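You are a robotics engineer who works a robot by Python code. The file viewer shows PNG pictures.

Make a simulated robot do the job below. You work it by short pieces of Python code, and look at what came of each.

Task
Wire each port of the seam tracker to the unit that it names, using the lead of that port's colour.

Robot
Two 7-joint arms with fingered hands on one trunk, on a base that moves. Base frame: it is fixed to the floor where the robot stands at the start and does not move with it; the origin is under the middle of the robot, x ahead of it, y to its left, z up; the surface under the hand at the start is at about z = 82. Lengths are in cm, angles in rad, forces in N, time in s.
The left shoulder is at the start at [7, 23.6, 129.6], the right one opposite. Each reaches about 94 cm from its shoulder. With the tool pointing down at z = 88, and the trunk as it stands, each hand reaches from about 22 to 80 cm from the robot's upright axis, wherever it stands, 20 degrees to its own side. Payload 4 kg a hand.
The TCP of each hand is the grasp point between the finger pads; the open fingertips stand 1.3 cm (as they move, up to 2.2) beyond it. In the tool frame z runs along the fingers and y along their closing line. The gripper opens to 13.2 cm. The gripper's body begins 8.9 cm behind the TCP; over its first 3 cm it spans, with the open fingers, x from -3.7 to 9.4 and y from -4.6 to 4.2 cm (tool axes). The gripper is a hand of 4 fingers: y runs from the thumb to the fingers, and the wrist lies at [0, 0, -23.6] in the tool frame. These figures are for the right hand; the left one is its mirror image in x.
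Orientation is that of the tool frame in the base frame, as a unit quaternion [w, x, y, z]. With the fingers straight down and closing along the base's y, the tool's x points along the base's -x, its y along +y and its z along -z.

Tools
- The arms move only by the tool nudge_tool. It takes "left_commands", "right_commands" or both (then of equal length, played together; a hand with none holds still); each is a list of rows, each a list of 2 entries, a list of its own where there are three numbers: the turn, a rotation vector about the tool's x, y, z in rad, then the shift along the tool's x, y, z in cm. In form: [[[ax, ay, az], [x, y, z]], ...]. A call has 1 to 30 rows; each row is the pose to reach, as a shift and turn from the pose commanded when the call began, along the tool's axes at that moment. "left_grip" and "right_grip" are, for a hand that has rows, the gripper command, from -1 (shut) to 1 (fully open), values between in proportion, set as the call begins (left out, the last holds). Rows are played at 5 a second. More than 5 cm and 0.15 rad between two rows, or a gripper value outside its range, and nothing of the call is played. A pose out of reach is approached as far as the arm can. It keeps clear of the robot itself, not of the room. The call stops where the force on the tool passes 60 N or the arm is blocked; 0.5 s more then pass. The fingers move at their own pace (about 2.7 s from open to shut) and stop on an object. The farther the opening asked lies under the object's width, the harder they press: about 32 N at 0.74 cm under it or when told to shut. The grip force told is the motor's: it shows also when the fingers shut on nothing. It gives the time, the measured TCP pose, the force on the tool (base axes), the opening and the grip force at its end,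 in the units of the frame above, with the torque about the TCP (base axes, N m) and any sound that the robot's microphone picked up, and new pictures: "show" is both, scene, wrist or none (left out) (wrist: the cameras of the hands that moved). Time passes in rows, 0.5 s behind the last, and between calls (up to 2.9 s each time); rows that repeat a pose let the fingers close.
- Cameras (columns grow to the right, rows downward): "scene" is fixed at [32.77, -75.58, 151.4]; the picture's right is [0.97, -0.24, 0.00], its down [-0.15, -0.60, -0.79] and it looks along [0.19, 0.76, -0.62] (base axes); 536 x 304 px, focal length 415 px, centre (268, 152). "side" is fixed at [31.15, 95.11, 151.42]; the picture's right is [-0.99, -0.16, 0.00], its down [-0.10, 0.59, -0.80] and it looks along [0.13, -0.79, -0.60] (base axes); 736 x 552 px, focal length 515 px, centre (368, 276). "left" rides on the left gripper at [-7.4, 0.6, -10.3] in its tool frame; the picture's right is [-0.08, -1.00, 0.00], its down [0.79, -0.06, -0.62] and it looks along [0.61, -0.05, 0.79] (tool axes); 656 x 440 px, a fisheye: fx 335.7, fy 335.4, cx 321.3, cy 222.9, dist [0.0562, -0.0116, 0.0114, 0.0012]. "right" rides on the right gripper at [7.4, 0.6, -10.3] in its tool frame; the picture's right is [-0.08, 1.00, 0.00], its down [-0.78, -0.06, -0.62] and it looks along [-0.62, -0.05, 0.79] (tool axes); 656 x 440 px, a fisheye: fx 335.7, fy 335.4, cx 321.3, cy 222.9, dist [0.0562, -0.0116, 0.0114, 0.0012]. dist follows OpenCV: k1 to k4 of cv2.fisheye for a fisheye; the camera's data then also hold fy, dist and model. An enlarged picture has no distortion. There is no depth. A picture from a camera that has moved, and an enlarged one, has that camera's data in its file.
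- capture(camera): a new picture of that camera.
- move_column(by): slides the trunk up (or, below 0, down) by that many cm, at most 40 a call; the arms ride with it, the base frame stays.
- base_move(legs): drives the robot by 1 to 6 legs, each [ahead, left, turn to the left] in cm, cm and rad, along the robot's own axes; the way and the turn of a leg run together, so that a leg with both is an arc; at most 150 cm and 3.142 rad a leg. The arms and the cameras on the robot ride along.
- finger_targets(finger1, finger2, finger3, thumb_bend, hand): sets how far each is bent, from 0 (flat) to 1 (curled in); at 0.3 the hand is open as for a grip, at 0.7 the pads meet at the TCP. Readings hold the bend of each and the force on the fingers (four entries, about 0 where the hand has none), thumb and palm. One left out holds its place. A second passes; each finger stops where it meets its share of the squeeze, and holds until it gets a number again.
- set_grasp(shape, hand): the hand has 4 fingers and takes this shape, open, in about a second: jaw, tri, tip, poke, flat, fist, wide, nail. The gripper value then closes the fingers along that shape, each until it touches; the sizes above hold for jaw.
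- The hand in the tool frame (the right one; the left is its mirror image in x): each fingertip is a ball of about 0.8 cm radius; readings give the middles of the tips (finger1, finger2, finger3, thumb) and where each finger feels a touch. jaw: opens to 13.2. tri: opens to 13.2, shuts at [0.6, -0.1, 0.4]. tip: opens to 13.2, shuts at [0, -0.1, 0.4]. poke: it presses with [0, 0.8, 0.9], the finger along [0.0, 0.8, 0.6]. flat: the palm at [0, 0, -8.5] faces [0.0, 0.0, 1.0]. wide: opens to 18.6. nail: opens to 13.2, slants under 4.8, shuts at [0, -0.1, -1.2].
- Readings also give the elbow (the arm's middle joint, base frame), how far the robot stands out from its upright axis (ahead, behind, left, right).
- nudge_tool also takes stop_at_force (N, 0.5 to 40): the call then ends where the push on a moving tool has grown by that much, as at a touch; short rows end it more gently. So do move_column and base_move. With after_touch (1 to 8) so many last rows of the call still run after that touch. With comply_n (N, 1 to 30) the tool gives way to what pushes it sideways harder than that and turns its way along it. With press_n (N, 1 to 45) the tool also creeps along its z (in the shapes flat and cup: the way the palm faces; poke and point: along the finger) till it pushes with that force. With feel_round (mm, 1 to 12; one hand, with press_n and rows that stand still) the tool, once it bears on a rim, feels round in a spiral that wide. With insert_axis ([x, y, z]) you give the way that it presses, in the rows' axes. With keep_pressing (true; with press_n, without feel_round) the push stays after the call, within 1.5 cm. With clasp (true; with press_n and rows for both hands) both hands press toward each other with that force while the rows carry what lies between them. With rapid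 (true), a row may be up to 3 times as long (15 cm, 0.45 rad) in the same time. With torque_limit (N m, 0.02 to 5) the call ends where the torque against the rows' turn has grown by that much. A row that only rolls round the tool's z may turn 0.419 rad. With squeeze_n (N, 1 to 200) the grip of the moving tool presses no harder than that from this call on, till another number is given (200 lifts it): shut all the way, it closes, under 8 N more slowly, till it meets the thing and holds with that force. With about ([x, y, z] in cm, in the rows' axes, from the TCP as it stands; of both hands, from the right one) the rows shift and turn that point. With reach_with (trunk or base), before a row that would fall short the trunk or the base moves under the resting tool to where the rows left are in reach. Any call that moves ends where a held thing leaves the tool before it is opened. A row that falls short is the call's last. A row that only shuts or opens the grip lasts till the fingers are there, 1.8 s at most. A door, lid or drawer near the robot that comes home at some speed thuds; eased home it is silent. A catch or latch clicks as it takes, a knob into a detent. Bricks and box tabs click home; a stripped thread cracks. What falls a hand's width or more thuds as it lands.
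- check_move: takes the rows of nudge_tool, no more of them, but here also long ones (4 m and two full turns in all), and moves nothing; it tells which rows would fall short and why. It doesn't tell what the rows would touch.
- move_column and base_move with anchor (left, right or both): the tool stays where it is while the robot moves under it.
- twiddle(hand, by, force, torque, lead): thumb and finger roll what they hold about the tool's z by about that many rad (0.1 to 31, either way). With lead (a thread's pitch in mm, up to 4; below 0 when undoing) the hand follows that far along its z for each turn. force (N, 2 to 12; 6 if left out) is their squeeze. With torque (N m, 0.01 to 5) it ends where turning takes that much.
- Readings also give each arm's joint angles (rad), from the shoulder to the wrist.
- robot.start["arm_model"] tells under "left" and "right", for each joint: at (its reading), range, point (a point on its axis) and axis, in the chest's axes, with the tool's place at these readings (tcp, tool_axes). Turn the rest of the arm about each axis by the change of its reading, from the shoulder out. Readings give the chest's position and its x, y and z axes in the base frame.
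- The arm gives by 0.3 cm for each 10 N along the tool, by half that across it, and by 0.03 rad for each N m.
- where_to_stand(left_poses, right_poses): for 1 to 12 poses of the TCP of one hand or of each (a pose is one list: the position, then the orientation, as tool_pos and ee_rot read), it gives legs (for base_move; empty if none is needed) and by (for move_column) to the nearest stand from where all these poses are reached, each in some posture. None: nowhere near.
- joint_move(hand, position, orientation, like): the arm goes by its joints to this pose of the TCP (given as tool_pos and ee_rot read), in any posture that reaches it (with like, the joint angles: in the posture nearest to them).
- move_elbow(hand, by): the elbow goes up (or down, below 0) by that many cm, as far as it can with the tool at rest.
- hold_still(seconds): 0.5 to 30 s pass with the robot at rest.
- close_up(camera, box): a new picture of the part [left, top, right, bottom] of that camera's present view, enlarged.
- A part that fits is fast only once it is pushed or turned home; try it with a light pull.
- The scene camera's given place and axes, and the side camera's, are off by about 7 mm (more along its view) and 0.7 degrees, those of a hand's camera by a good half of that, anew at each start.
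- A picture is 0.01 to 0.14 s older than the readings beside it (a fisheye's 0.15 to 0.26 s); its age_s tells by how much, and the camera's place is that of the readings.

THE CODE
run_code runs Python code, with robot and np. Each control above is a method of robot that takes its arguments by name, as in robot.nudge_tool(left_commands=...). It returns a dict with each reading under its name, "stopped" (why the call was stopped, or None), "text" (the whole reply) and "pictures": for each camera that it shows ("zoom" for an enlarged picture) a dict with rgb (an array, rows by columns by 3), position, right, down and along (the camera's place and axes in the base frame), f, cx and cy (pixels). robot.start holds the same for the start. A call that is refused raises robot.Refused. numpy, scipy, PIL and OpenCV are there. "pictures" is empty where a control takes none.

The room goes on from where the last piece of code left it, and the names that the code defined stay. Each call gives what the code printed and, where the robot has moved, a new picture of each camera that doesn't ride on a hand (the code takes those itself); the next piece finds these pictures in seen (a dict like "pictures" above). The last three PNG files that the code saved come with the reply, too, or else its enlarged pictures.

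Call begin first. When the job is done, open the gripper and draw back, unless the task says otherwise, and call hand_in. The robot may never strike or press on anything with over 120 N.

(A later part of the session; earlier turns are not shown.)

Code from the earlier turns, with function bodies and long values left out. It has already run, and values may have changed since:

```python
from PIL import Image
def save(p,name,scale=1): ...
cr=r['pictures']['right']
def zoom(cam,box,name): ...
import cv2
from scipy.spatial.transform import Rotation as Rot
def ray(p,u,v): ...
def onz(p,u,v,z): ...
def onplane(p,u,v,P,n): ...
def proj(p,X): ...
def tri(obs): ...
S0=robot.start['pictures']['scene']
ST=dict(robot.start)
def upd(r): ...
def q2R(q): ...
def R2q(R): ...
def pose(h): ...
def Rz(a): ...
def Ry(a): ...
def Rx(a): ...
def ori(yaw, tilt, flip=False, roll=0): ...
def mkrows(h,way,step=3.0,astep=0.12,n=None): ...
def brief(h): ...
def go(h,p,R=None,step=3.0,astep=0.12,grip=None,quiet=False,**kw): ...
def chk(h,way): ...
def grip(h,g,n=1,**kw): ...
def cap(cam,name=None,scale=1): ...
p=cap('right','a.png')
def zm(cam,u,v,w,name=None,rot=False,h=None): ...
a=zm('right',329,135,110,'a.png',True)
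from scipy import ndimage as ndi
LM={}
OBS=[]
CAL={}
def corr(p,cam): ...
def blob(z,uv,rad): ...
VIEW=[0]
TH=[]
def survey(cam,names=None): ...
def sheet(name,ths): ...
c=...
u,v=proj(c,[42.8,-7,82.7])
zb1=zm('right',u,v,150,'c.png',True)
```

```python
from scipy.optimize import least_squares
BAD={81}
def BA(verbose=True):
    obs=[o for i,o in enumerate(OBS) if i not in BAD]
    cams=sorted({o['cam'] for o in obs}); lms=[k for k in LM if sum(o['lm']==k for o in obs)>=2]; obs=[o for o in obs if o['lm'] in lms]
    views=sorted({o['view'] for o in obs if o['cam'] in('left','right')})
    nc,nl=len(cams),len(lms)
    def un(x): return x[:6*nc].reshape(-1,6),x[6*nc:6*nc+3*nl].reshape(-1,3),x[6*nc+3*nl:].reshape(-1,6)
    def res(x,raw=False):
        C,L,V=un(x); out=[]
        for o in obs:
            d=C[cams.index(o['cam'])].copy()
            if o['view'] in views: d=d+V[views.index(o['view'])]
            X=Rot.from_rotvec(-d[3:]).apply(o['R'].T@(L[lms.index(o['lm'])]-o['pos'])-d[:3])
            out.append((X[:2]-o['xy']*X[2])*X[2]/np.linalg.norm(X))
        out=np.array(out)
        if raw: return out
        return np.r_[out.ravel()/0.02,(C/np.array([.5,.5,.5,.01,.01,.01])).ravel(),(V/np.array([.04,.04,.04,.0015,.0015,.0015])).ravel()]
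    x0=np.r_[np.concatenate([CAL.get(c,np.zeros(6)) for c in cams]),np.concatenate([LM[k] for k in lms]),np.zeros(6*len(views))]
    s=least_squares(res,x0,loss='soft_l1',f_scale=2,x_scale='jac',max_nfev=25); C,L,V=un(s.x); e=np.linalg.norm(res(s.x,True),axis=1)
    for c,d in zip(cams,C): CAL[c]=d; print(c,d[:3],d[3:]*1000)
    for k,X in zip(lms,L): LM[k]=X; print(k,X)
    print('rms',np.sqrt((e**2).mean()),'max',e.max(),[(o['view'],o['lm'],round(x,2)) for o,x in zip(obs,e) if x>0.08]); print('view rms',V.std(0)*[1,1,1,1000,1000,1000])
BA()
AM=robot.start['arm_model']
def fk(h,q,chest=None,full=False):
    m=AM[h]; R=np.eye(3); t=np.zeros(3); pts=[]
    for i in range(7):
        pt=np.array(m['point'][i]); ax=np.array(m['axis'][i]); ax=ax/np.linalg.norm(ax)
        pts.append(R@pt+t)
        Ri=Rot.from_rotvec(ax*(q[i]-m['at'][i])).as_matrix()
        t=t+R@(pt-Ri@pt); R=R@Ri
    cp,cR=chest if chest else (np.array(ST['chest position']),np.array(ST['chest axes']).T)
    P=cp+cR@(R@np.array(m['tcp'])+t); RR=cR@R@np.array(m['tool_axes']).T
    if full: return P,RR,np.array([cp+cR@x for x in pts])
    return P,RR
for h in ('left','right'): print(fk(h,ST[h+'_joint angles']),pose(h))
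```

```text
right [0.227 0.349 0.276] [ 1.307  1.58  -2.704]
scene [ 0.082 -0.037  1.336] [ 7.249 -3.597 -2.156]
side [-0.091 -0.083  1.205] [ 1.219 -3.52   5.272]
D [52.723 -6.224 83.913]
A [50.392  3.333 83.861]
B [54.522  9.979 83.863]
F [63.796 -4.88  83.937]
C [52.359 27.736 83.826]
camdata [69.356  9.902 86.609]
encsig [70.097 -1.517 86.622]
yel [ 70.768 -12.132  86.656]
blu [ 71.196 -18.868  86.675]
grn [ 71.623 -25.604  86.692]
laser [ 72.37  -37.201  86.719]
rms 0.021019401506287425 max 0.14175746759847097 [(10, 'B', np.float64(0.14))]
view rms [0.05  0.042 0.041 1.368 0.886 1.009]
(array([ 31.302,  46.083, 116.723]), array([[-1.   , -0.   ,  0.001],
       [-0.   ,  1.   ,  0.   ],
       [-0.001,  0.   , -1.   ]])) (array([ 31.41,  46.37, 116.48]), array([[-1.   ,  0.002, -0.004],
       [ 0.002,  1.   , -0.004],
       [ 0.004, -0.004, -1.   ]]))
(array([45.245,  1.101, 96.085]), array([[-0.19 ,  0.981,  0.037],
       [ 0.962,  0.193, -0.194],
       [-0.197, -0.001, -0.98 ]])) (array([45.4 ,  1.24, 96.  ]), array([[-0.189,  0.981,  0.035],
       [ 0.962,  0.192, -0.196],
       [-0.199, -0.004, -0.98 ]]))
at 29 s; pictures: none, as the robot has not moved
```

```python
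go('right',[48,-5,106],ori(-1.1,0.0))
def hshot(cam='scene',h='right',w=90,off=-5):
    c=corr(cap(cam),cam); P,R=pose(h); u,v=proj(c,P+R[:,2]*off); return zm(cam,u,v,w*536//304 if cam=='scene' else w*736//552,h=w)
def fstate(h='right'): print(ST[h+'_shape'],'open',ST[h+'_opening'],'gf',ST[h+'_grip_force'],'tips',ST[h+'_fingertips'],'bend',ST[h+'_bend'],'ff',ST[h+'_finger forces'])
ims=[]
grip('right',-0.74,3);fstate();ims.append(hshot()['rgb'])
r=upd(robot.finger_targets(finger1=1,finger3=1,hand='right'));r=upd(robot.hold_still(seconds=2));fstate();ims.append(hshot()['rgb'])
cap('right','b.png')
upd(robot.set_grasp(shape='nail',hand='right'))
grip('right',-0.55,3);fstate();ims.append(hshot()['rgb'])
grip('right',-0.74,3);fstate();ims.append(hshot()['rgb'])
cap('right','c.png')
Image.fromarray(np.vstack([np.hstack(ims[:2]),np.hstack(ims[2:])])).save('a.png')
```

```text
right pos [48.08, -5.02, 105.95] q [0.0, 0.523, 0.853, 0.0] F [-0.1, 0.6, -0.4] open 13.21 gf 0.0 stop None t 30.4
tip open 1.66 gf 0.0 tips [[2.3, 10.23, -1.25], [-0.02, 1.63, 0.58], [-2.24, 10.18, -1.17], [-0.06, -1.85, 0.34]] bend [0.01, 0.65, 0.01, 0.65] ff [0.0, 0.0, 0.0, 0.0, 0.1, 0.1]
fingers open 2.26 gf 0.0 tips [[2.28, -2.16, -2.67], [0.02, 1.68, 0.54], [-2.3, -2.21, -2.58], [-0.06, -1.85, 0.34]] bend [0.91, 0.65, 0.91, 0.65] ff [0.0, 0.0, 0.1, 0.0, 0.0, 0.0]
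nail open 3.05 gf 0.1 tips [[2.24, 9.83, -0.82], [-0.06, 2.3, -1.06], [-2.31, 9.78, -0.77], [0.03, -2.54, -1.34]] bend [0.05, 0.66, 0.05, 0.5] ff [0.0, 0.0, 0.0, 0.1, 0.1, 0.1]
nail open 1.67 gf 0.0 tips [[2.32, 9.99, -1.05], [-0.02, 1.57, -1.12], [-2.26, 10.06, -0.95], [-0.05, -1.83, -1.31]] bend [0.03, 0.71, 0.03, 0.54] ff [0.1, 0.1, 0.0, 0.0, 0.0, 0.0]
at 42 s; pictures: scene, side, b.png, c.png, a.png
```

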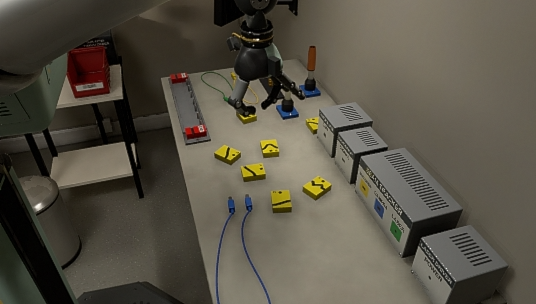

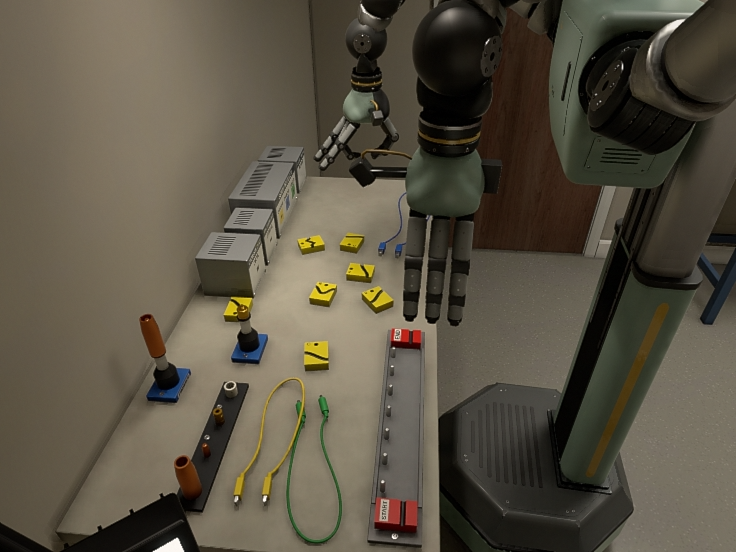

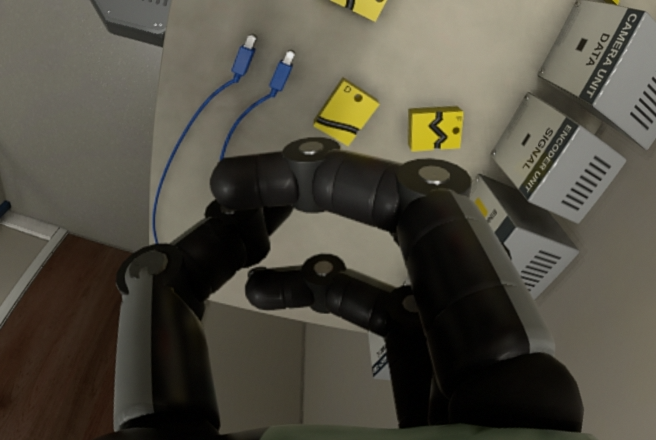

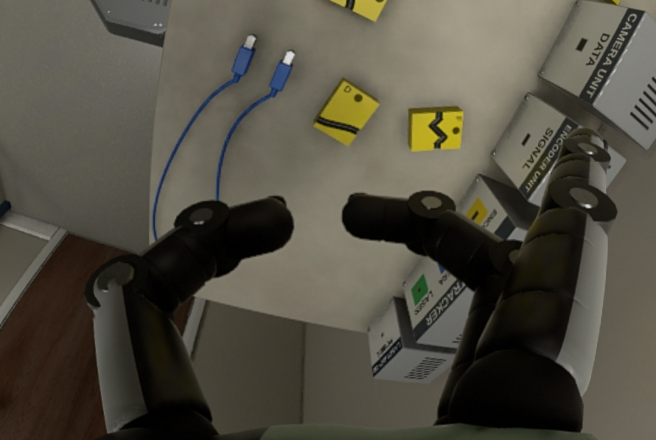

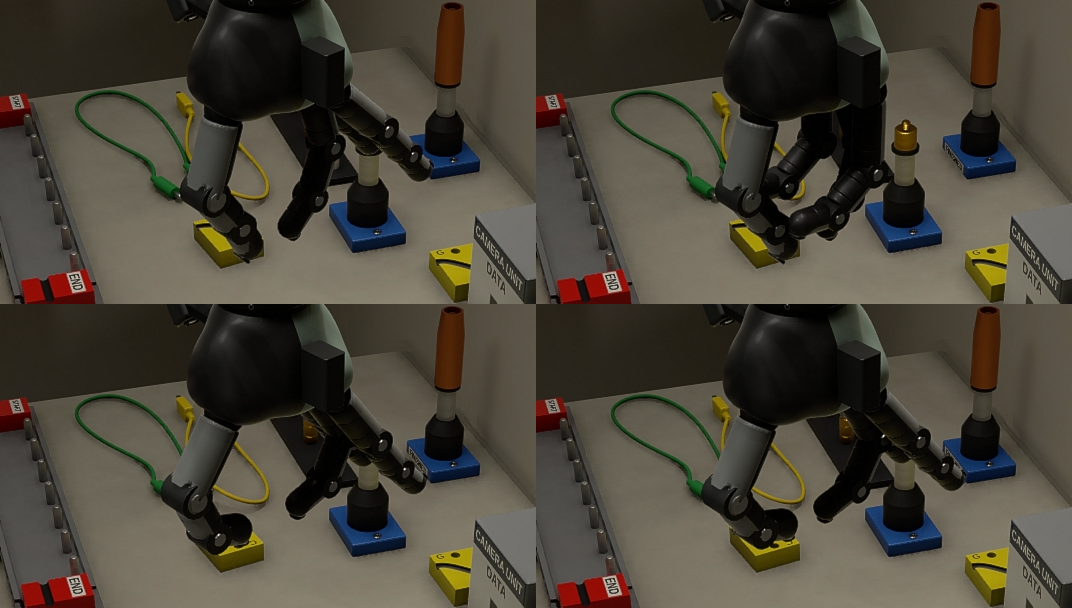

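```python
upd(robot.set_grasp(shape='tip',hand='right'))
print(chk('right',[([48,-8,102],ori(0,0.1)),([43,-9,96],ori(1.57,0.0)),([44.6,-8,83.5],ori(1.57,0.5))]))
go('right',[46,-8,102],ori(0.3,0.0))
go('right',[43,-10,92],ori(1.57,0.0));print(ST['right_joint angles'])
def look(cam,X,wcm=8,name=None,rot=False):
    c=corr(cap(cam),cam); u,v=proj(c,X); d=np.linalg.norm(np.array(X)-c['position']); H,W=c['rgb'].shape[:2]
    w=int(min(max(c['f']*wcm/d,30),H))
    z=zm(cam,u,v,int(w*W/H) if cam in('scene','side') else w,name,rot,h=w)
    for k in('position','right','down','along'): z[k]=c[k]
    return z
zb2=look('right',[42.6,-7.5,83],9,'a.png'); cap('right','b.png')
```

```text
every row is in reach
right fingertips at the last pose, as now bent (base frame): [[34.3, -10.7, 83.6], [37.2, -7.8, 83.0], [34.2, -6.7, 85.8], [51.8, -7.8, 83.1]]
right pos [45.94, -8.2, 102.01] q [0.0, -0.151, 0.988, 0.0] F [-0.2, 0.3, 0.4] open 13.14 gf 0.1 stop None t 46.1
right pos [43.08, -10.09, 91.89] q [0.002, 0.708, -0.706, -0.002] F [0.1, 0.1, -0.4] open 13.14 gf 0.1 stop None t 48.7
[1.941, 0.339, -2.25, 2.056, -0.934, 0.077, 0.045]
at 49 s; pictures: scene, side, a.png, b.png
```

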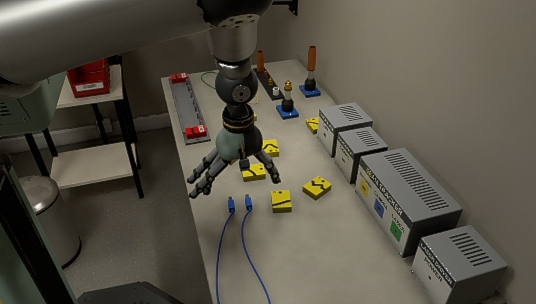

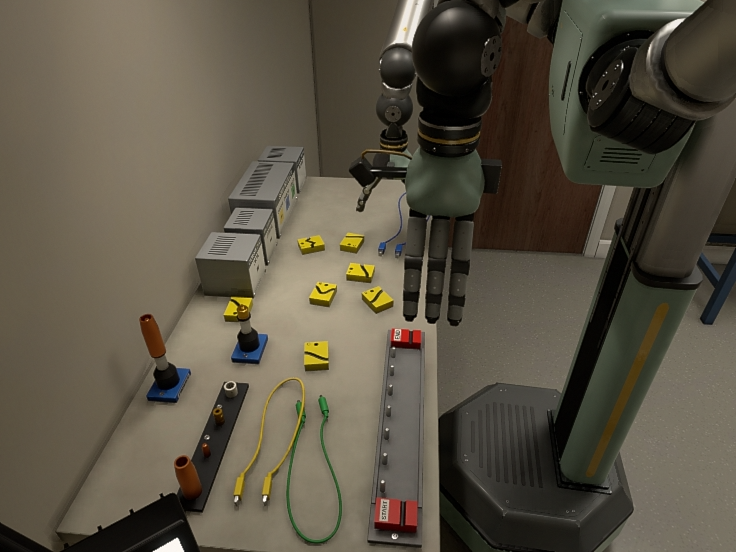

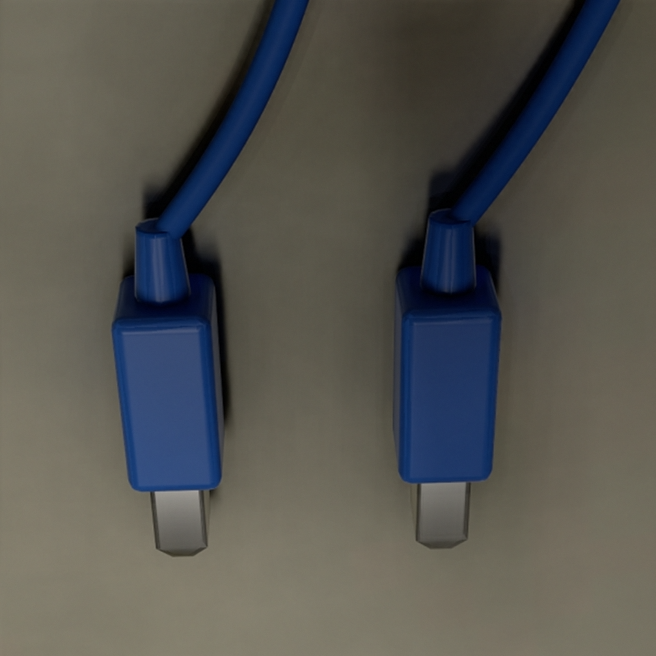

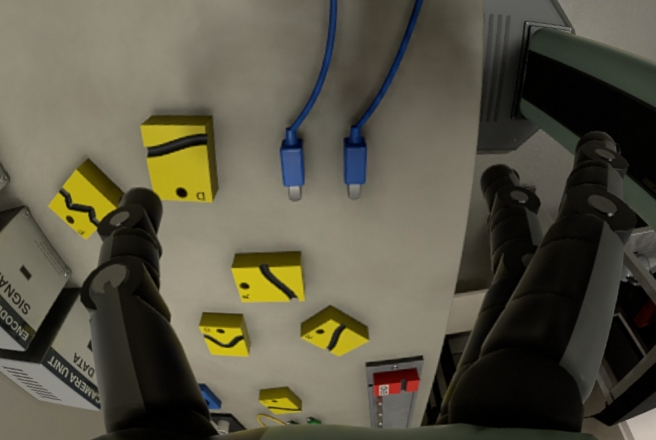

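```python
A=corr(zb1,'right');B=corr(zb2,'right')
def f(u,v): return (655-u,655-v)
for n,a,b in [('2 rear',(230,225),(162,323)),('2 front',(216,331),(175,489)),('1 rear',(428,249),(451,316)),('1 front',(427,361),(446,481)),('2 tip',(206,395),(182,553)),('1 tip',(421,425),(442,546)),('2 boot',(235,205),(159,225))]:
    print(n,tri([(A,*f(*a)),(B,*b)]))
for uv in [(112,322),(213,320),(130,490),(220,488),(152,492),(207,490)]: print(onz(B,*uv,83.85))
print(onplane(A,*f(390,363),[0,-5.6,0],[0,1,0]),onplane(A,*f(386,405),[0,-5.6,0],[0,1,0]))
```

```text
2 rear (array([44.674, -8.151, 84.159]), [0.16, 0.16])
2 front (array([44.792, -5.55 , 84.105]), [0.13, 0.13])
1 rear (array([40.789, -7.982, 84.165]), [0.1, 0.1])
1 front (array([40.889, -5.377, 84.047]), [0.13, 0.13])
2 tip (array([44.865, -4.285, 83.87 ]), [0.14, 0.14])
1 tip (array([40.983, -4.13 , 83.849]), [0.17, 0.17])
2 boot (array([44.616, -9.256, 83.553]), [0.16, 0.16])
[45.227 -8.066 83.85 ]
[43.865 -7.996 83.85 ]
[45.352 -5.424 83.85 ]
[44.039 -5.362 83.85 ]
[45.037 -5.367 83.85 ]
[44.232 -5.342 83.85 ]
[41.631 -5.6   83.578] [41.556 -5.6   82.231]
at 49 s; pictures: none, as the robot has not moved
```

```python
def tips(h):
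    P,R=pose(h); return np.array([P+R@np.array(t) for t in ST[h+'_fingertips']])
go('right',[52,-26,92],ori(-0.05,0.0),grip=-0.98)
grip('right',-0.98,3);fstate()
go('right',[52,-26,85],ori(-0.05,0.0))
r=go('right',[52,-26,82.6],ori(-0.05,0.0),step=0.15,stop_at_force=2.5)
print(tips('right'));fstate()
go('right',[52,-26,89],ori(-0.05,0.0))
go('right',[42.75,-6.6,89],ori(-0.05,0.0))
go('right',[42.75,-6.6,85.8],ori(-0.05,0.0));print(tips('right'))
z=look('scene',[42.75,-6.6,84],10,'a.png');cap('right','b.png')
```

```text
right pos [51.9, -25.69, 92.14] q [0.004, 0.025, 1.0, -0.001] F [0.8, 0.0, 0.0] open 3.42 gf 0.1 stop None t 52.7
tip open 0.0 gf 0.1 tips [[2.33, 10.17, -1.18], [-0.02, 0.39, 0.62], [-2.3, 10.24, -1.22], [0.02, -1.16, 0.39]] bend [0.01, 0.71, 0.01, 0.69] ff [0.1, 0.1, 0.1, 0.0, 0.0, 0.0]
right pos [51.86, -25.96, 85.21] q [-0.001, 0.025, 1.0, -0.001] F [-0.4, 0.6, 0.7] open 0.0 gf 32.0 stop None t 55.1
right pos [52.03, -26.16, 83.34] q [-0.001, 0.026, 1.0, 0.002] F [-0.3, -0.3, 0.2] open 0.0 gf 31.9 stop stopped in row 14 (right hand): the force on the tool changed by as much as was asked; the commanded pose now lies on the row's line, as far along as the tool got t 58.4
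[[ 50.123 -18.339  83.055]
 [ 51.976 -25.825  82.861]
 [ 54.694 -18.627  82.925]
 [ 52.    -26.919  83.107]]
tip open 0.0 gf 31.9 tips [[2.31, 7.71, 0.32], [0.07, 0.33, 0.48], [-2.27, 7.66, 0.44], [-0.01, -0.76, 0.23]] bend [0.27, 0.72, 0.27, 0.71] ff [0.0, 0.0, 0.0, 0.0, 0.1, 0.0]
right pos [52.14, -26.05, 88.87] q [0.0, 0.026, 1.0, 0.002] F [0.3, 0.0, 0.1] open 0.0 gf 32.3 stop None t 59.3
right pos [42.72, -6.62, 89.14] q [0.0, 0.027, 1.0, 0.0] F [0.2, -0.1, -0.2] open 0.0 gf 31.9 stop None t 61.4
right pos [42.59, -6.51, 85.64] q [0.0, 0.022, 1.0, -0.001] F [0.3, -0.3, -0.3] open 0.0 gf 31.8 stop None t 62.3
[[40.621  1.293 85.304]
 [42.535 -6.178 85.159]
 [45.195  1.042 85.185]
 [42.567 -7.27  85.412]]
at 62 s; pictures: scene, side, a.png, b.png
```

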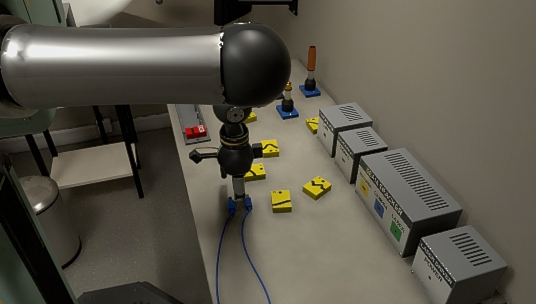

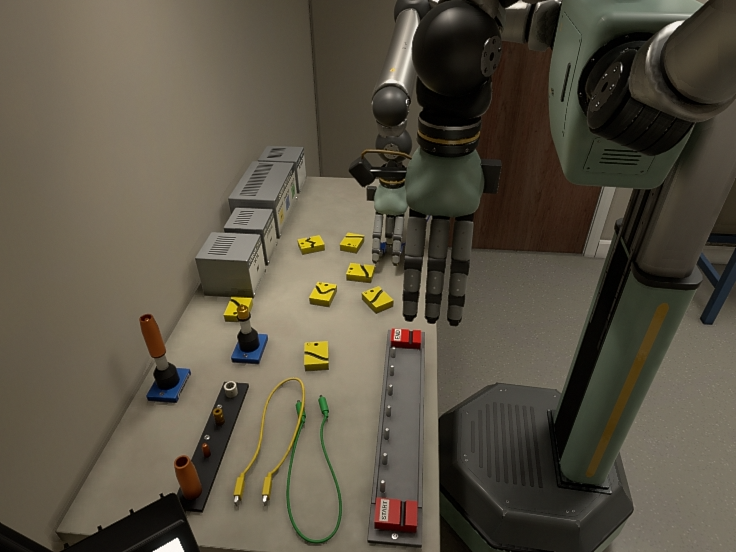

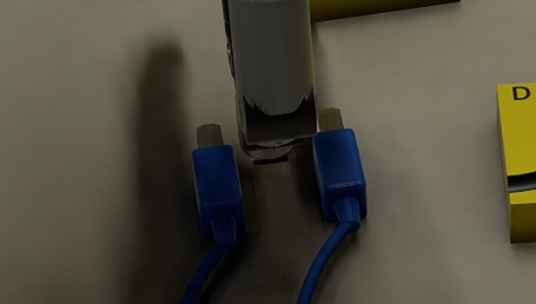

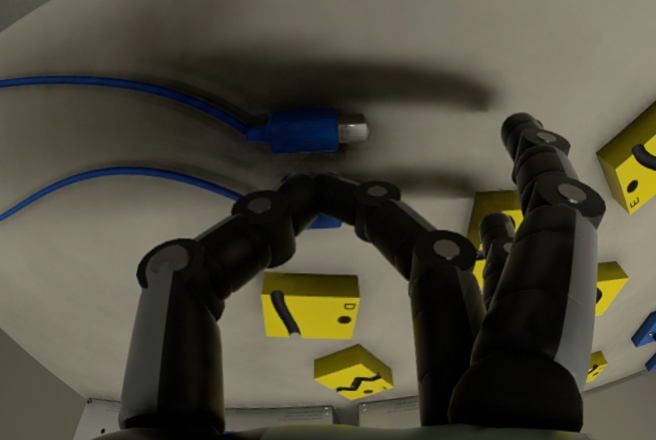

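```python
def still(s=0.5): return upd(robot.hold_still(seconds=s))
still();brief('right')
r=upd(robot.finger_targets(finger1=0,finger3=0,hand='right'));fstate();still(2);fstate();brief('right')
go('right',[42.75,-6.5,85.6],ori(-0.05,0.0));still();brief('right');fstate()
```

```text
right pos [42.6, -6.52, 85.66] q [0.0, 0.022, 1.0, -0.001] F [0.7, 0.7, 0.2] open 0.0 gf 32.2 stop None t 62.8
fingers open 9.87 gf 0.0 tips [[2.32, 10.29, -1.32], [0.07, 0.33, 0.48], [-2.25, 10.28, -1.3], [-0.01, -0.76, 0.23]] bend [0.01, 0.72, 0.01, 0.71] ff [0.1, 0.1, 0.1, 0.0, 0.0, 0.0]
fingers open 9.88 gf 0.1 tips [[2.32, 10.29, -1.32], [0.07, 0.33, 0.48], [-2.25, 10.28, -1.3], [-0.01, -0.76, 0.23]] bend [0.01, 0.72, 0.01, 0.71] ff [0.1, 0.0, 0.1, 0.0, 0.1, 0.1]
right pos [42.59, -6.52, 85.67] q [0.0, 0.022, 1.0, -0.001] F [0.5, -1.2, -0.4] open 9.88 gf 0.1 stop None t 65.7
right pos [42.81, -6.31, 85.67] q [-0.001, 0.026, 1.0, -0.001] F [-0.7, 0.2, 0.1] open 9.88 gf 0.1 stop None t 66.2
right pos [42.77, -6.3, 85.68] q [-0.001, 0.026, 1.0, -0.001] F [-0.8, -0.4, 0.4] open 9.88 gf 0.0 stop None t 66.7
fingers open 9.88 gf 0.0 tips [[2.32, 10.29, -1.32], [0.07, 0.33, 0.48], [-2.25, 10.28, -1.3], [-0.01, -0.76, 0.23]] bend [0.01, 0.72, 0.01, 0.71] ff [0.0, 0.1, 0.1, 0.1, 0.0, 0.0]
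at 67 s; pictures: scene, side
```

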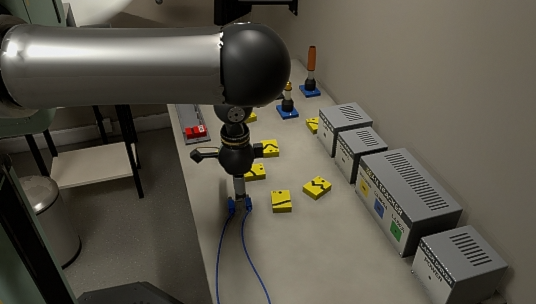

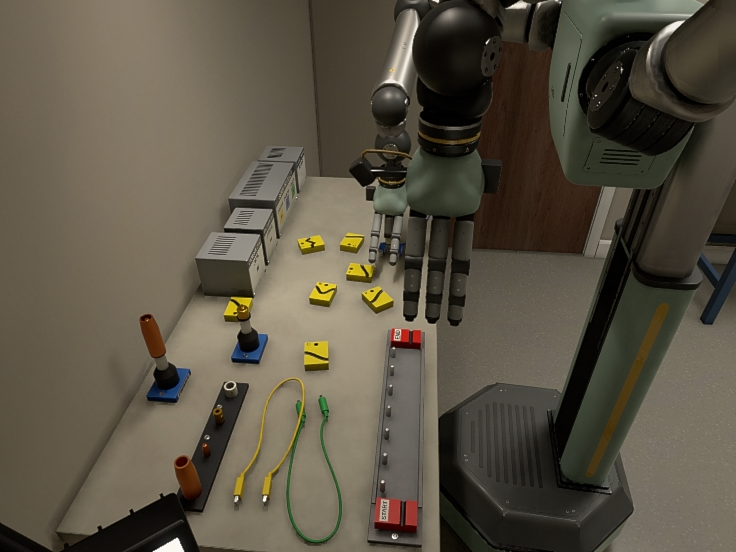

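```python
def fine(h,p,R,tol=0.06,n=4,**kw):
    p=np.array(p,float)
    for i in range(n):
        P,RR=pose(h); e=p-P; ea=Rot.from_matrix(R@RR.T).as_rotvec()
        if np.linalg.norm(e)<tol and np.linalg.norm(ea)<0.006: break
        g=1 if i==0 else 0.8
        r=go(h,P+g*e,Rot.from_rotvec(ea*g).as_matrix()@RR,quiet=True,**kw)
        if r['stopped']: break
    brief(h)
R=ori(-0.05,0)
go('right',[42.7,-6.45,84.2],R,step=0.4,stop_at_force=4)
cap('right','a.png')
go('right',[40.75,-6.35,84.2],R,step=0.2,stop_at_force=5)
print(tips('right'))
z=look('scene',[41,-6.6,83],10,'c.png');cap('right','b.png')
```

```text
right pos [42.79, -6.47, 84.11] q [-0.002, 0.026, 1.0, -0.001] F [1.1, -0.1, -0.5] open 9.88 gf 0.0 stop None t 67.9
right pos [40.75, -6.41, 84.23] q [0.003, 0.026, 1.0, 0.002] F [0.1, 0.0, -1.0] open 9.88 gf 0.0 stop None t 70.6
[[38.96   3.982 85.579]
 [40.7   -6.075 83.751]
 [43.523  3.734 85.586]
 [40.722 -7.169 83.997]]
at 71 s; pictures: scene, side, a.png, c.png, b.png
```

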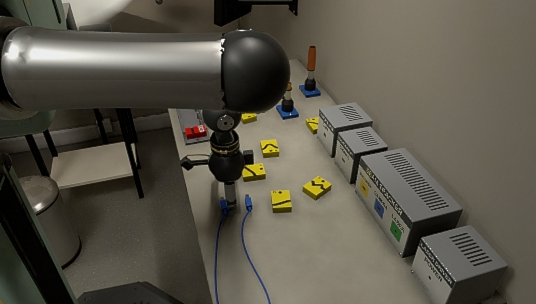

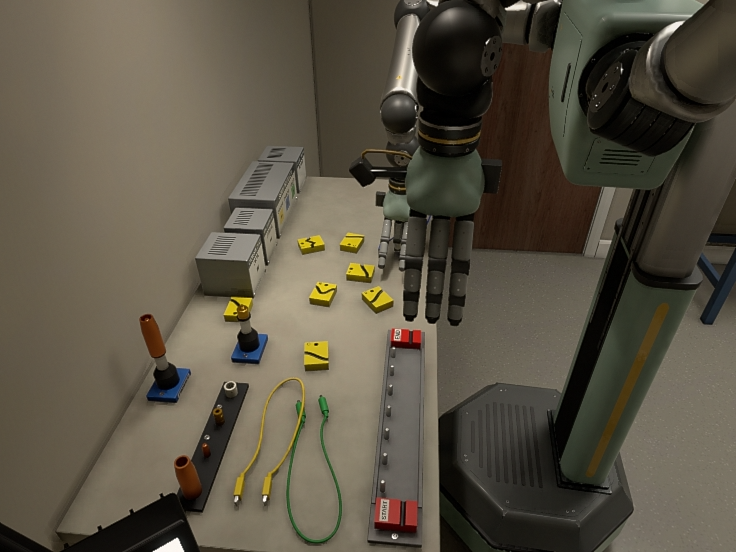

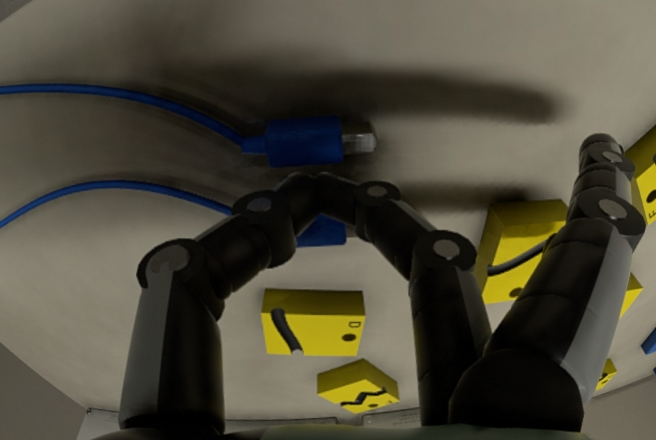

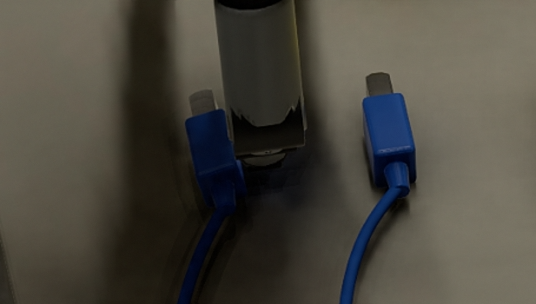

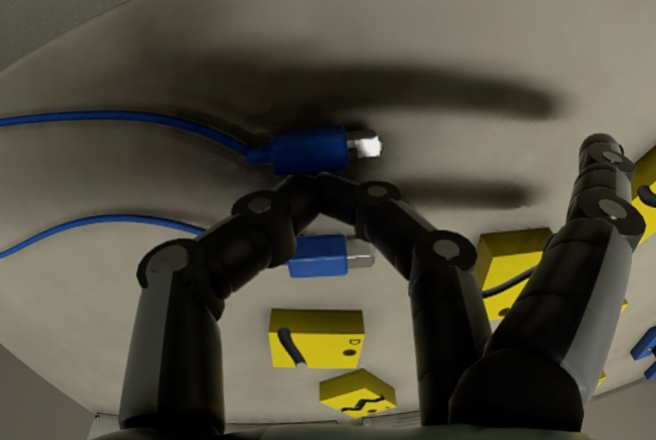

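```python
go('right',[38.9,-6.3,84.25],R,step=0.2,stop_at_force=5)
z=look('scene',[39,-6.6,83],10,'a.png')
go('right',[40.5,-6.3,84.3],R,step=0.4)
go('right',[40.5,-6.3,89],R,step=1)
z=look('scene',[39,-6.6,83],10,'c.png');cap('right','b.png')
```

```text
right pos [38.96, -6.45, 84.26] q [0.003, 0.023, 1.0, 0.0] F [0.8, 0.4, 0.0] open 9.88 gf 0.0 stop None t 73.2
right pos [40.43, -6.25, 84.25] q [-0.003, 0.024, 1.0, 0.001] F [-1.0, -0.5, 0.1] open 9.88 gf 0.0 stop None t 74.4
right pos [40.62, -6.29, 89.08] q [0.0, 0.027, 1.0, 0.0] F [0.6, -0.6, 0.4] open 9.88 gf 0.1 stop None t 75.9
at 76 s; pictures: scene, side, a.png, c.png, b.png
```

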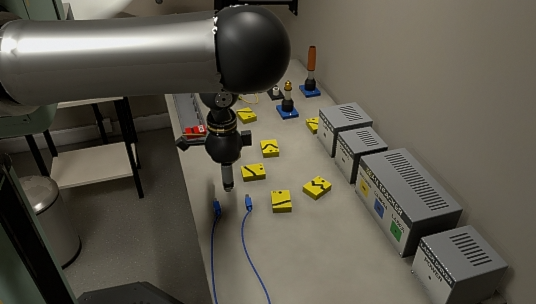

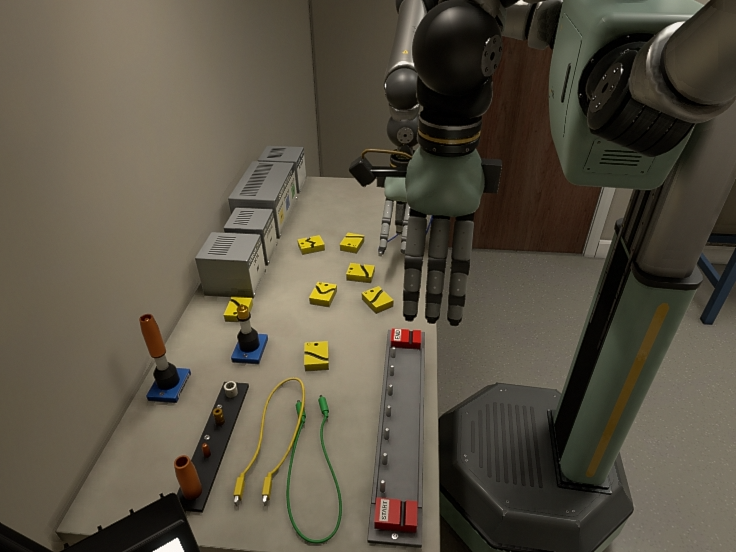

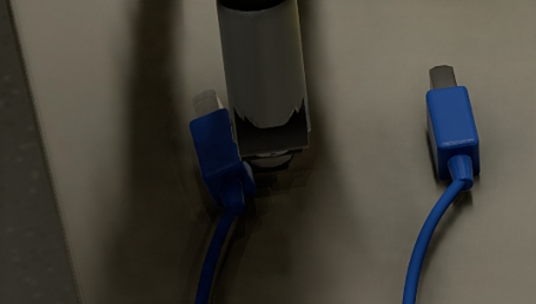

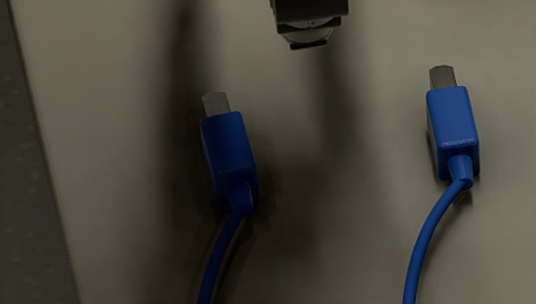

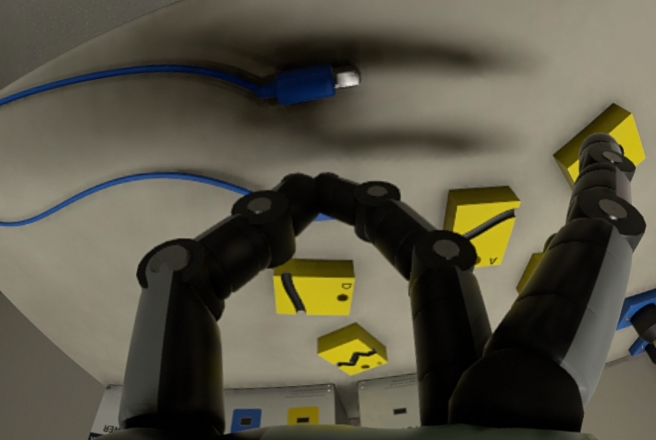

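```python
still()
z1=look('right',[38.1,-6.5,83],7,'a.png'); z2=look('scene',[38.1,-6.5,83],6,'b.png')
```

```text
at 76 s; pictures: scene, side, a.png, b.png
```

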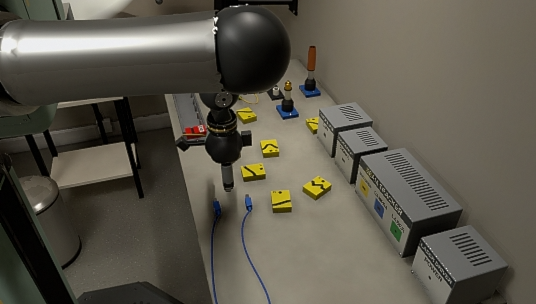

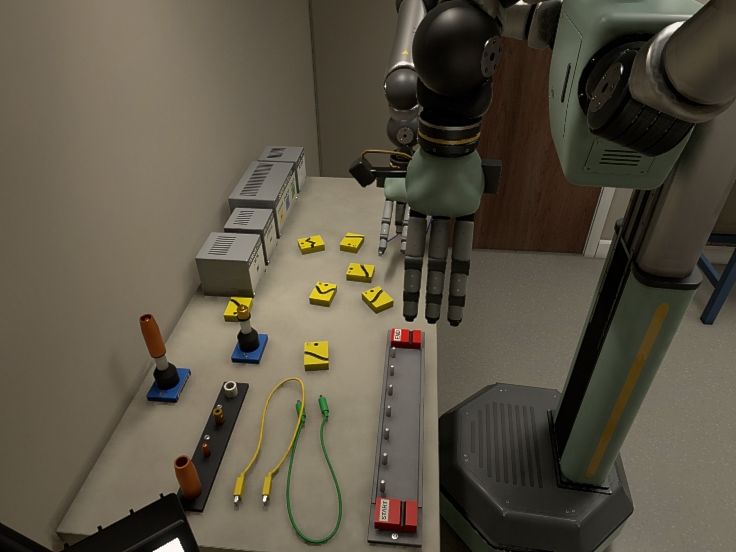

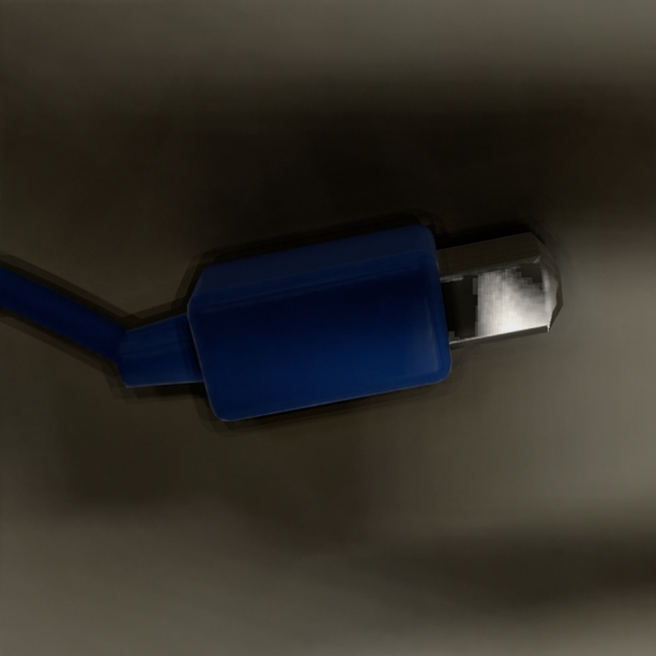

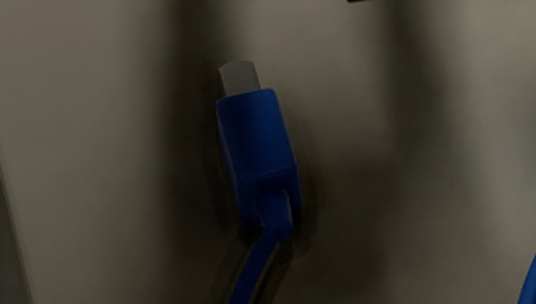

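```python
ZT=82.05
B=corr(z1,'right'); C=np.array([onz(B,*uv,83.88) for uv in [(188,305),(216,423),(437,258),(453,380)]]);print(C)
cen=C.mean(0); ax=(C[2]+C[3]-C[0]-C[1]); ax[2]=0; ax/=np.linalg.norm(ax); hd=np.arctan2(ax[1],ax[0]); print(cen,hd)
def rollpath(cen,dirv,w,hgt,phi_end=1.25,nang=0.2,dz=-0.05,n=16):
    # ball-centre path; plug of width w, height hgt tips toward dirv
    piv=np.array([cen[0],cen[1],ZT])+dirv*w/2; out=[]
    for ph in np.linspace(0,phi_end,n):
        e=np.array([-w,hgt]); s=e[0]*np.cos(ph)+e[1]*np.sin(ph); z=-e[0]*np.sin(ph)+e[1]*np.cos(ph)
        out.append(piv+dirv*(s-0.8*np.sin(nang))+np.array([0,0,z+0.8*np.cos(nang)+dz]))
    return out
dirv=np.array([-ax[1],ax[0],0]); print(dirv)
R=ori(hd-np.pi/2,0); off=R@np.array(ST['right_fingertips'][1])
path=[b-off for b in rollpath(cen,dirv,1.3,1.8)]; print(np.array(path)[::3])
go('right',path[0]+[0,0,1.0],R); fine('right',path[0]+[0,0,0.6],R)
go('right',path[0]+[0,0,-0.3],R,step=0.08,stop_at_force=2); print(tips('right')[1])
z2=look('scene',[38.1,-6.5,83],6,'b.png')
```

```text
[[37.539 -7.717 83.88 ]
 [38.814 -7.671 83.88 ]
 [37.412 -5.002 83.88 ]
 [38.681 -4.953 83.88 ]]
[38.112 -6.336 83.88 ] 1.6186247252408916
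[-0.999 -0.048  0.   ]
[[39.005 -6.623 85.064]
 [38.52  -6.646 85.33 ]
 [37.984 -6.672 85.467]
 [37.431 -6.699 85.467]
 [36.896 -6.724 85.331]
 [36.41  -6.747 85.065]]
right pos [38.95, -6.52, 86.2] q [0.0, -0.025, 1.0, -0.002] F [-0.3, 0.1, 0.2] open 9.88 gf 0.0 stop None t 77.2
right pos [39.1, -6.51, 85.8] q [0.001, -0.025, 1.0, 0.002] F [0.2, -0.1, 0.0] open 9.88 gf 0.0 stop None t 79.3
right pos [39.05, -6.57, 84.88] q [0.0, -0.024, 1.0, -0.003] F [0.6, 0.5, 0.0] open 9.88 gf 0.0 stop stopped in row 11 (right hand): the force on the tool changed by as much as was asked; the commanded pose now lies on the row's line, as far along as the tool got t 82.0
[38.964 -6.247 84.398]
at 82 s; pictures: scene, side, b.png
```

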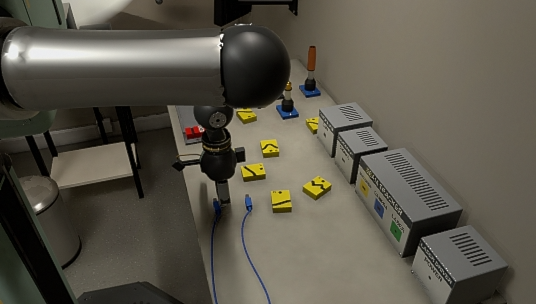

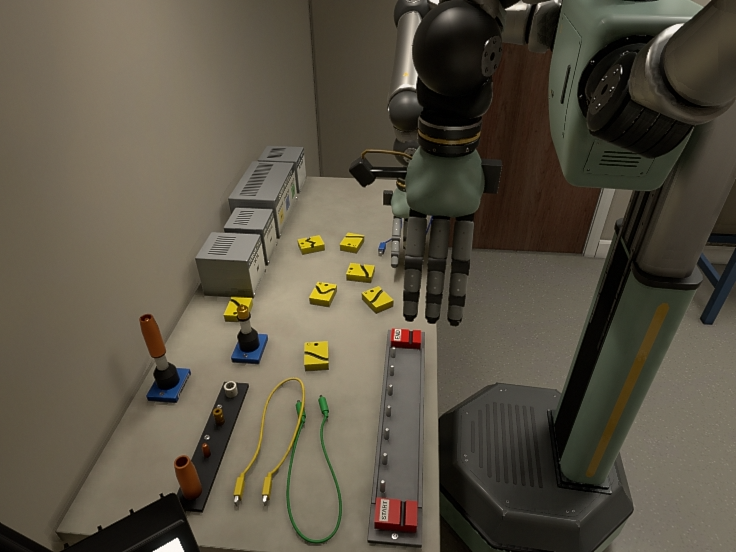

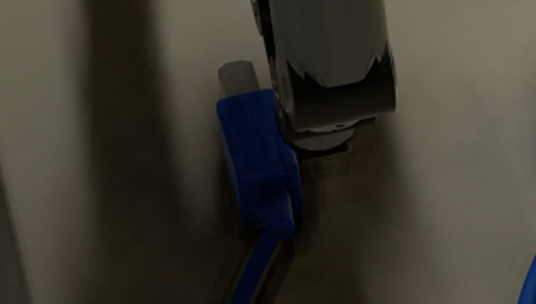

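```python
def follow(h,way,**kw):
    rows=mkrows(h,way,n=1); r=upd(robot.nudge_tool(**{h+'_commands':rows},**kw)); brief(h); return r
P,_=pose('right')
path=rollpath(cen,dirv,1.3,1.8,phi_end=1.4,n=20); path=[P+(b-path[0])+[0,0,-0.05] for b in path[1:]]
follow('right',[(p,None) for p in path],stop_at_force=10)
z2=look('scene',[37,-6.5,83],7,'a.png')
P,_=pose('right');go('right',P+[0,0,4],None,step=0.4)
z2=look('scene',[37,-6.5,83],12,'b.png');cap('right','c.png')
```

```text
right pos [36.06, -6.8, 84.86] q [-0.001, -0.024, 1.0, -0.003] F [0.3, -0.9, 0.2] open 9.88 gf 0.1 stop None t 86.4
right pos [36.15, -6.91, 88.89] q [0.0, -0.024, 1.0, -0.003] F [-0.7, -0.3, 0.3] open 9.88 gf 0.0 stop None t 88.7
at 89 s; pictures: scene, side, a.png, b.png, c.png
```

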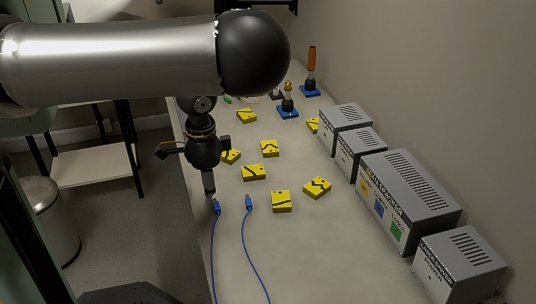

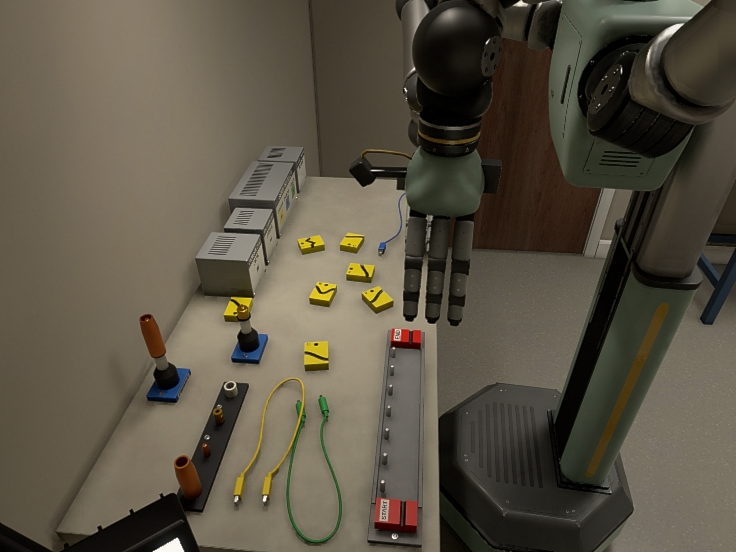

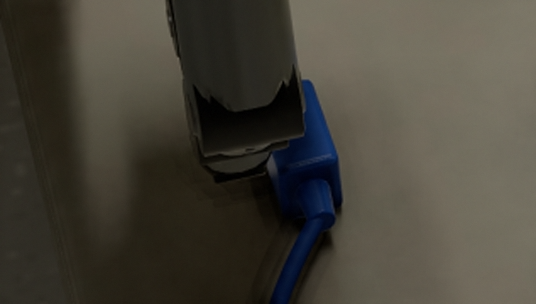

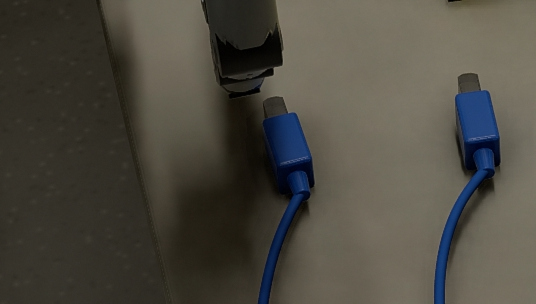

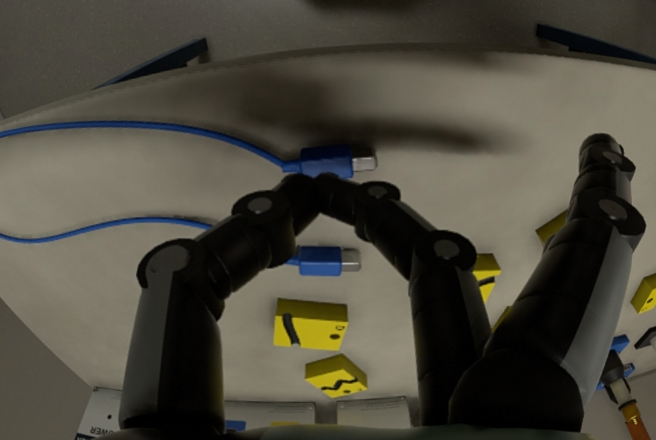

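```python
go('right',[38.5,-6.7,86.0],R)
go('right',[38.5,-6.7,84.5],R,step=0.1,stop_at_force=3); print(tips('right')[1])
ims=[]
def bright(a,g=0.6): return (255*(a/255.)**g).astype(np.uint8)
ims.append(look('scene',[37.5,-6.5,83],6)['rgb'])
for k in range(3):
    P,_=pose('right')
    follow('right',[(P+dirv*0.8*(i+1)/12,None) for i in range(12)],press_n=2.5)
    ims.append(look('scene',[37.5,-6.5,83],6)['rgb'])
Image.fromarray(bright(np.vstack([np.hstack(ims[:2]),np.hstack(ims[2:])]))).save('a.png')
```

```text
right pos [38.46, -6.74, 85.83] q [0.0, -0.02, 1.0, 0.0] F [0.4, -0.7, 0.4] open 9.88 gf 0.2 stop None t 89.6
right pos [38.58, -6.63, 85.02] q [-0.001, -0.024, 1.0, 0.0] F [0.3, -0.1, 1.3] open 9.88 gf 0.1 stop stopped in row 11 (right hand): the force on the tool changed by as much as was asked; the commanded pose now lies on the row's line, as far along as the tool got t 92.3
[38.493 -6.304 84.54 ]
right pos [37.72, -6.55, 85.12] q [-0.001, -0.024, 1.0, 0.0] F [0.1, 0.1, 1.6] open 9.88 gf 0.0 stop None t 95.0
right pos [36.91, -6.71, 85.11] q [0.0, -0.024, 1.0, 0.0] F [0.2, 0.4, 1.5] open 9.85 gf 0.0 stop None t 97.8
right pos [36.15, -6.74, 85.05] q [-0.001, -0.024, 1.0, 0.0] F [-0.3, 0.1, 3.1] open 9.85 gf 0.0 stop None t 100.5
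at 101 s; pictures: scene, side, a.png
```

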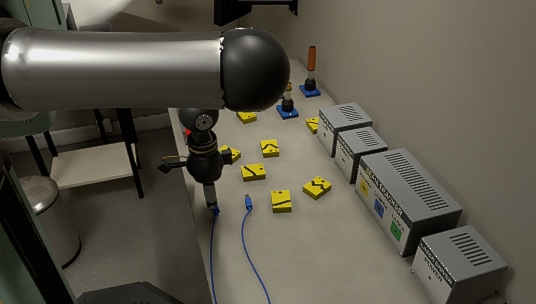

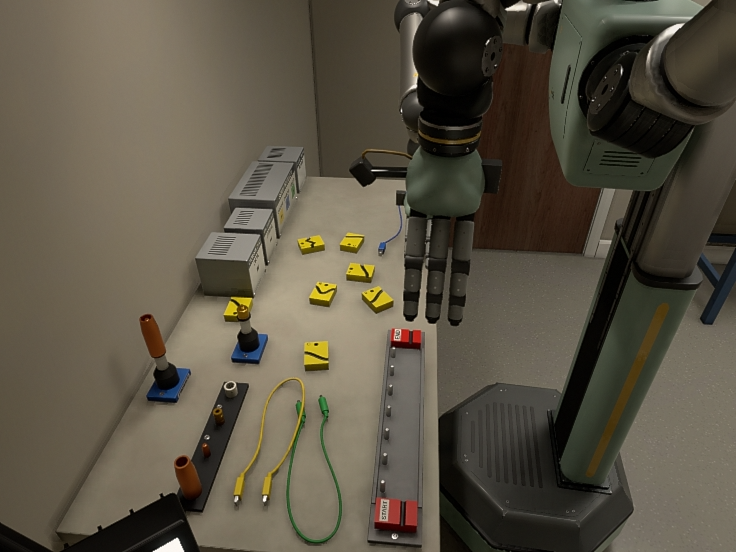

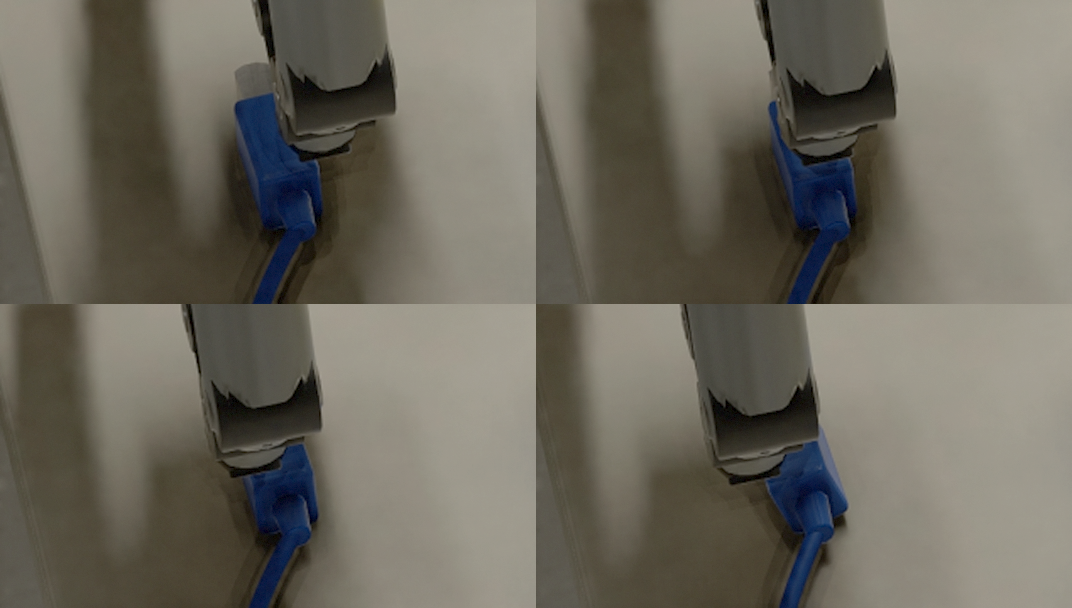

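```python
ims=[]
for k in range(3):
    P,_=pose('right')
    follow('right',[(P+dirv*0.35*(i+1)/10,None) for i in range(10)],press_n=2.0)
    ims.append(look('scene',[37,-6.5,83],6)['rgb'])
P,_=pose('right');go('right',P+[0,0,4],None,step=0.4)
ims.append(look('scene',[37,-6.5,83],6)['rgb'])
Image.fromarray(bright(np.vstack([np.hstack(ims[:2]),np.hstack(ims[2:])]))).save('a.png')
```

```text
right pos [35.84, -6.75, 84.81] q [-0.001, -0.024, 1.0, 0.0] F [0.5, -0.3, 0.5] open 9.85 gf 0.0 stop None t 103.1
right pos [35.54, -6.64, 84.14] q [-0.001, -0.024, 1.0, 0.0] F [-0.1, -0.5, 0.6] open 9.85 gf 0.0 stop None t 105.3
right pos [35.09, -6.72, 83.67] q [-0.001, -0.024, 1.0, 0.0] F [0.1, 0.0, 0.0] open 9.85 gf 0.1 stop None t 107.5
right pos [34.99, -6.88, 87.65] q [-0.001, -0.024, 1.0, 0.001] F [0.2, 0.0, -0.4] open 9.85 gf 0.1 stop None t 109.8
at 110 s; pictures: scene, side, a.png
```

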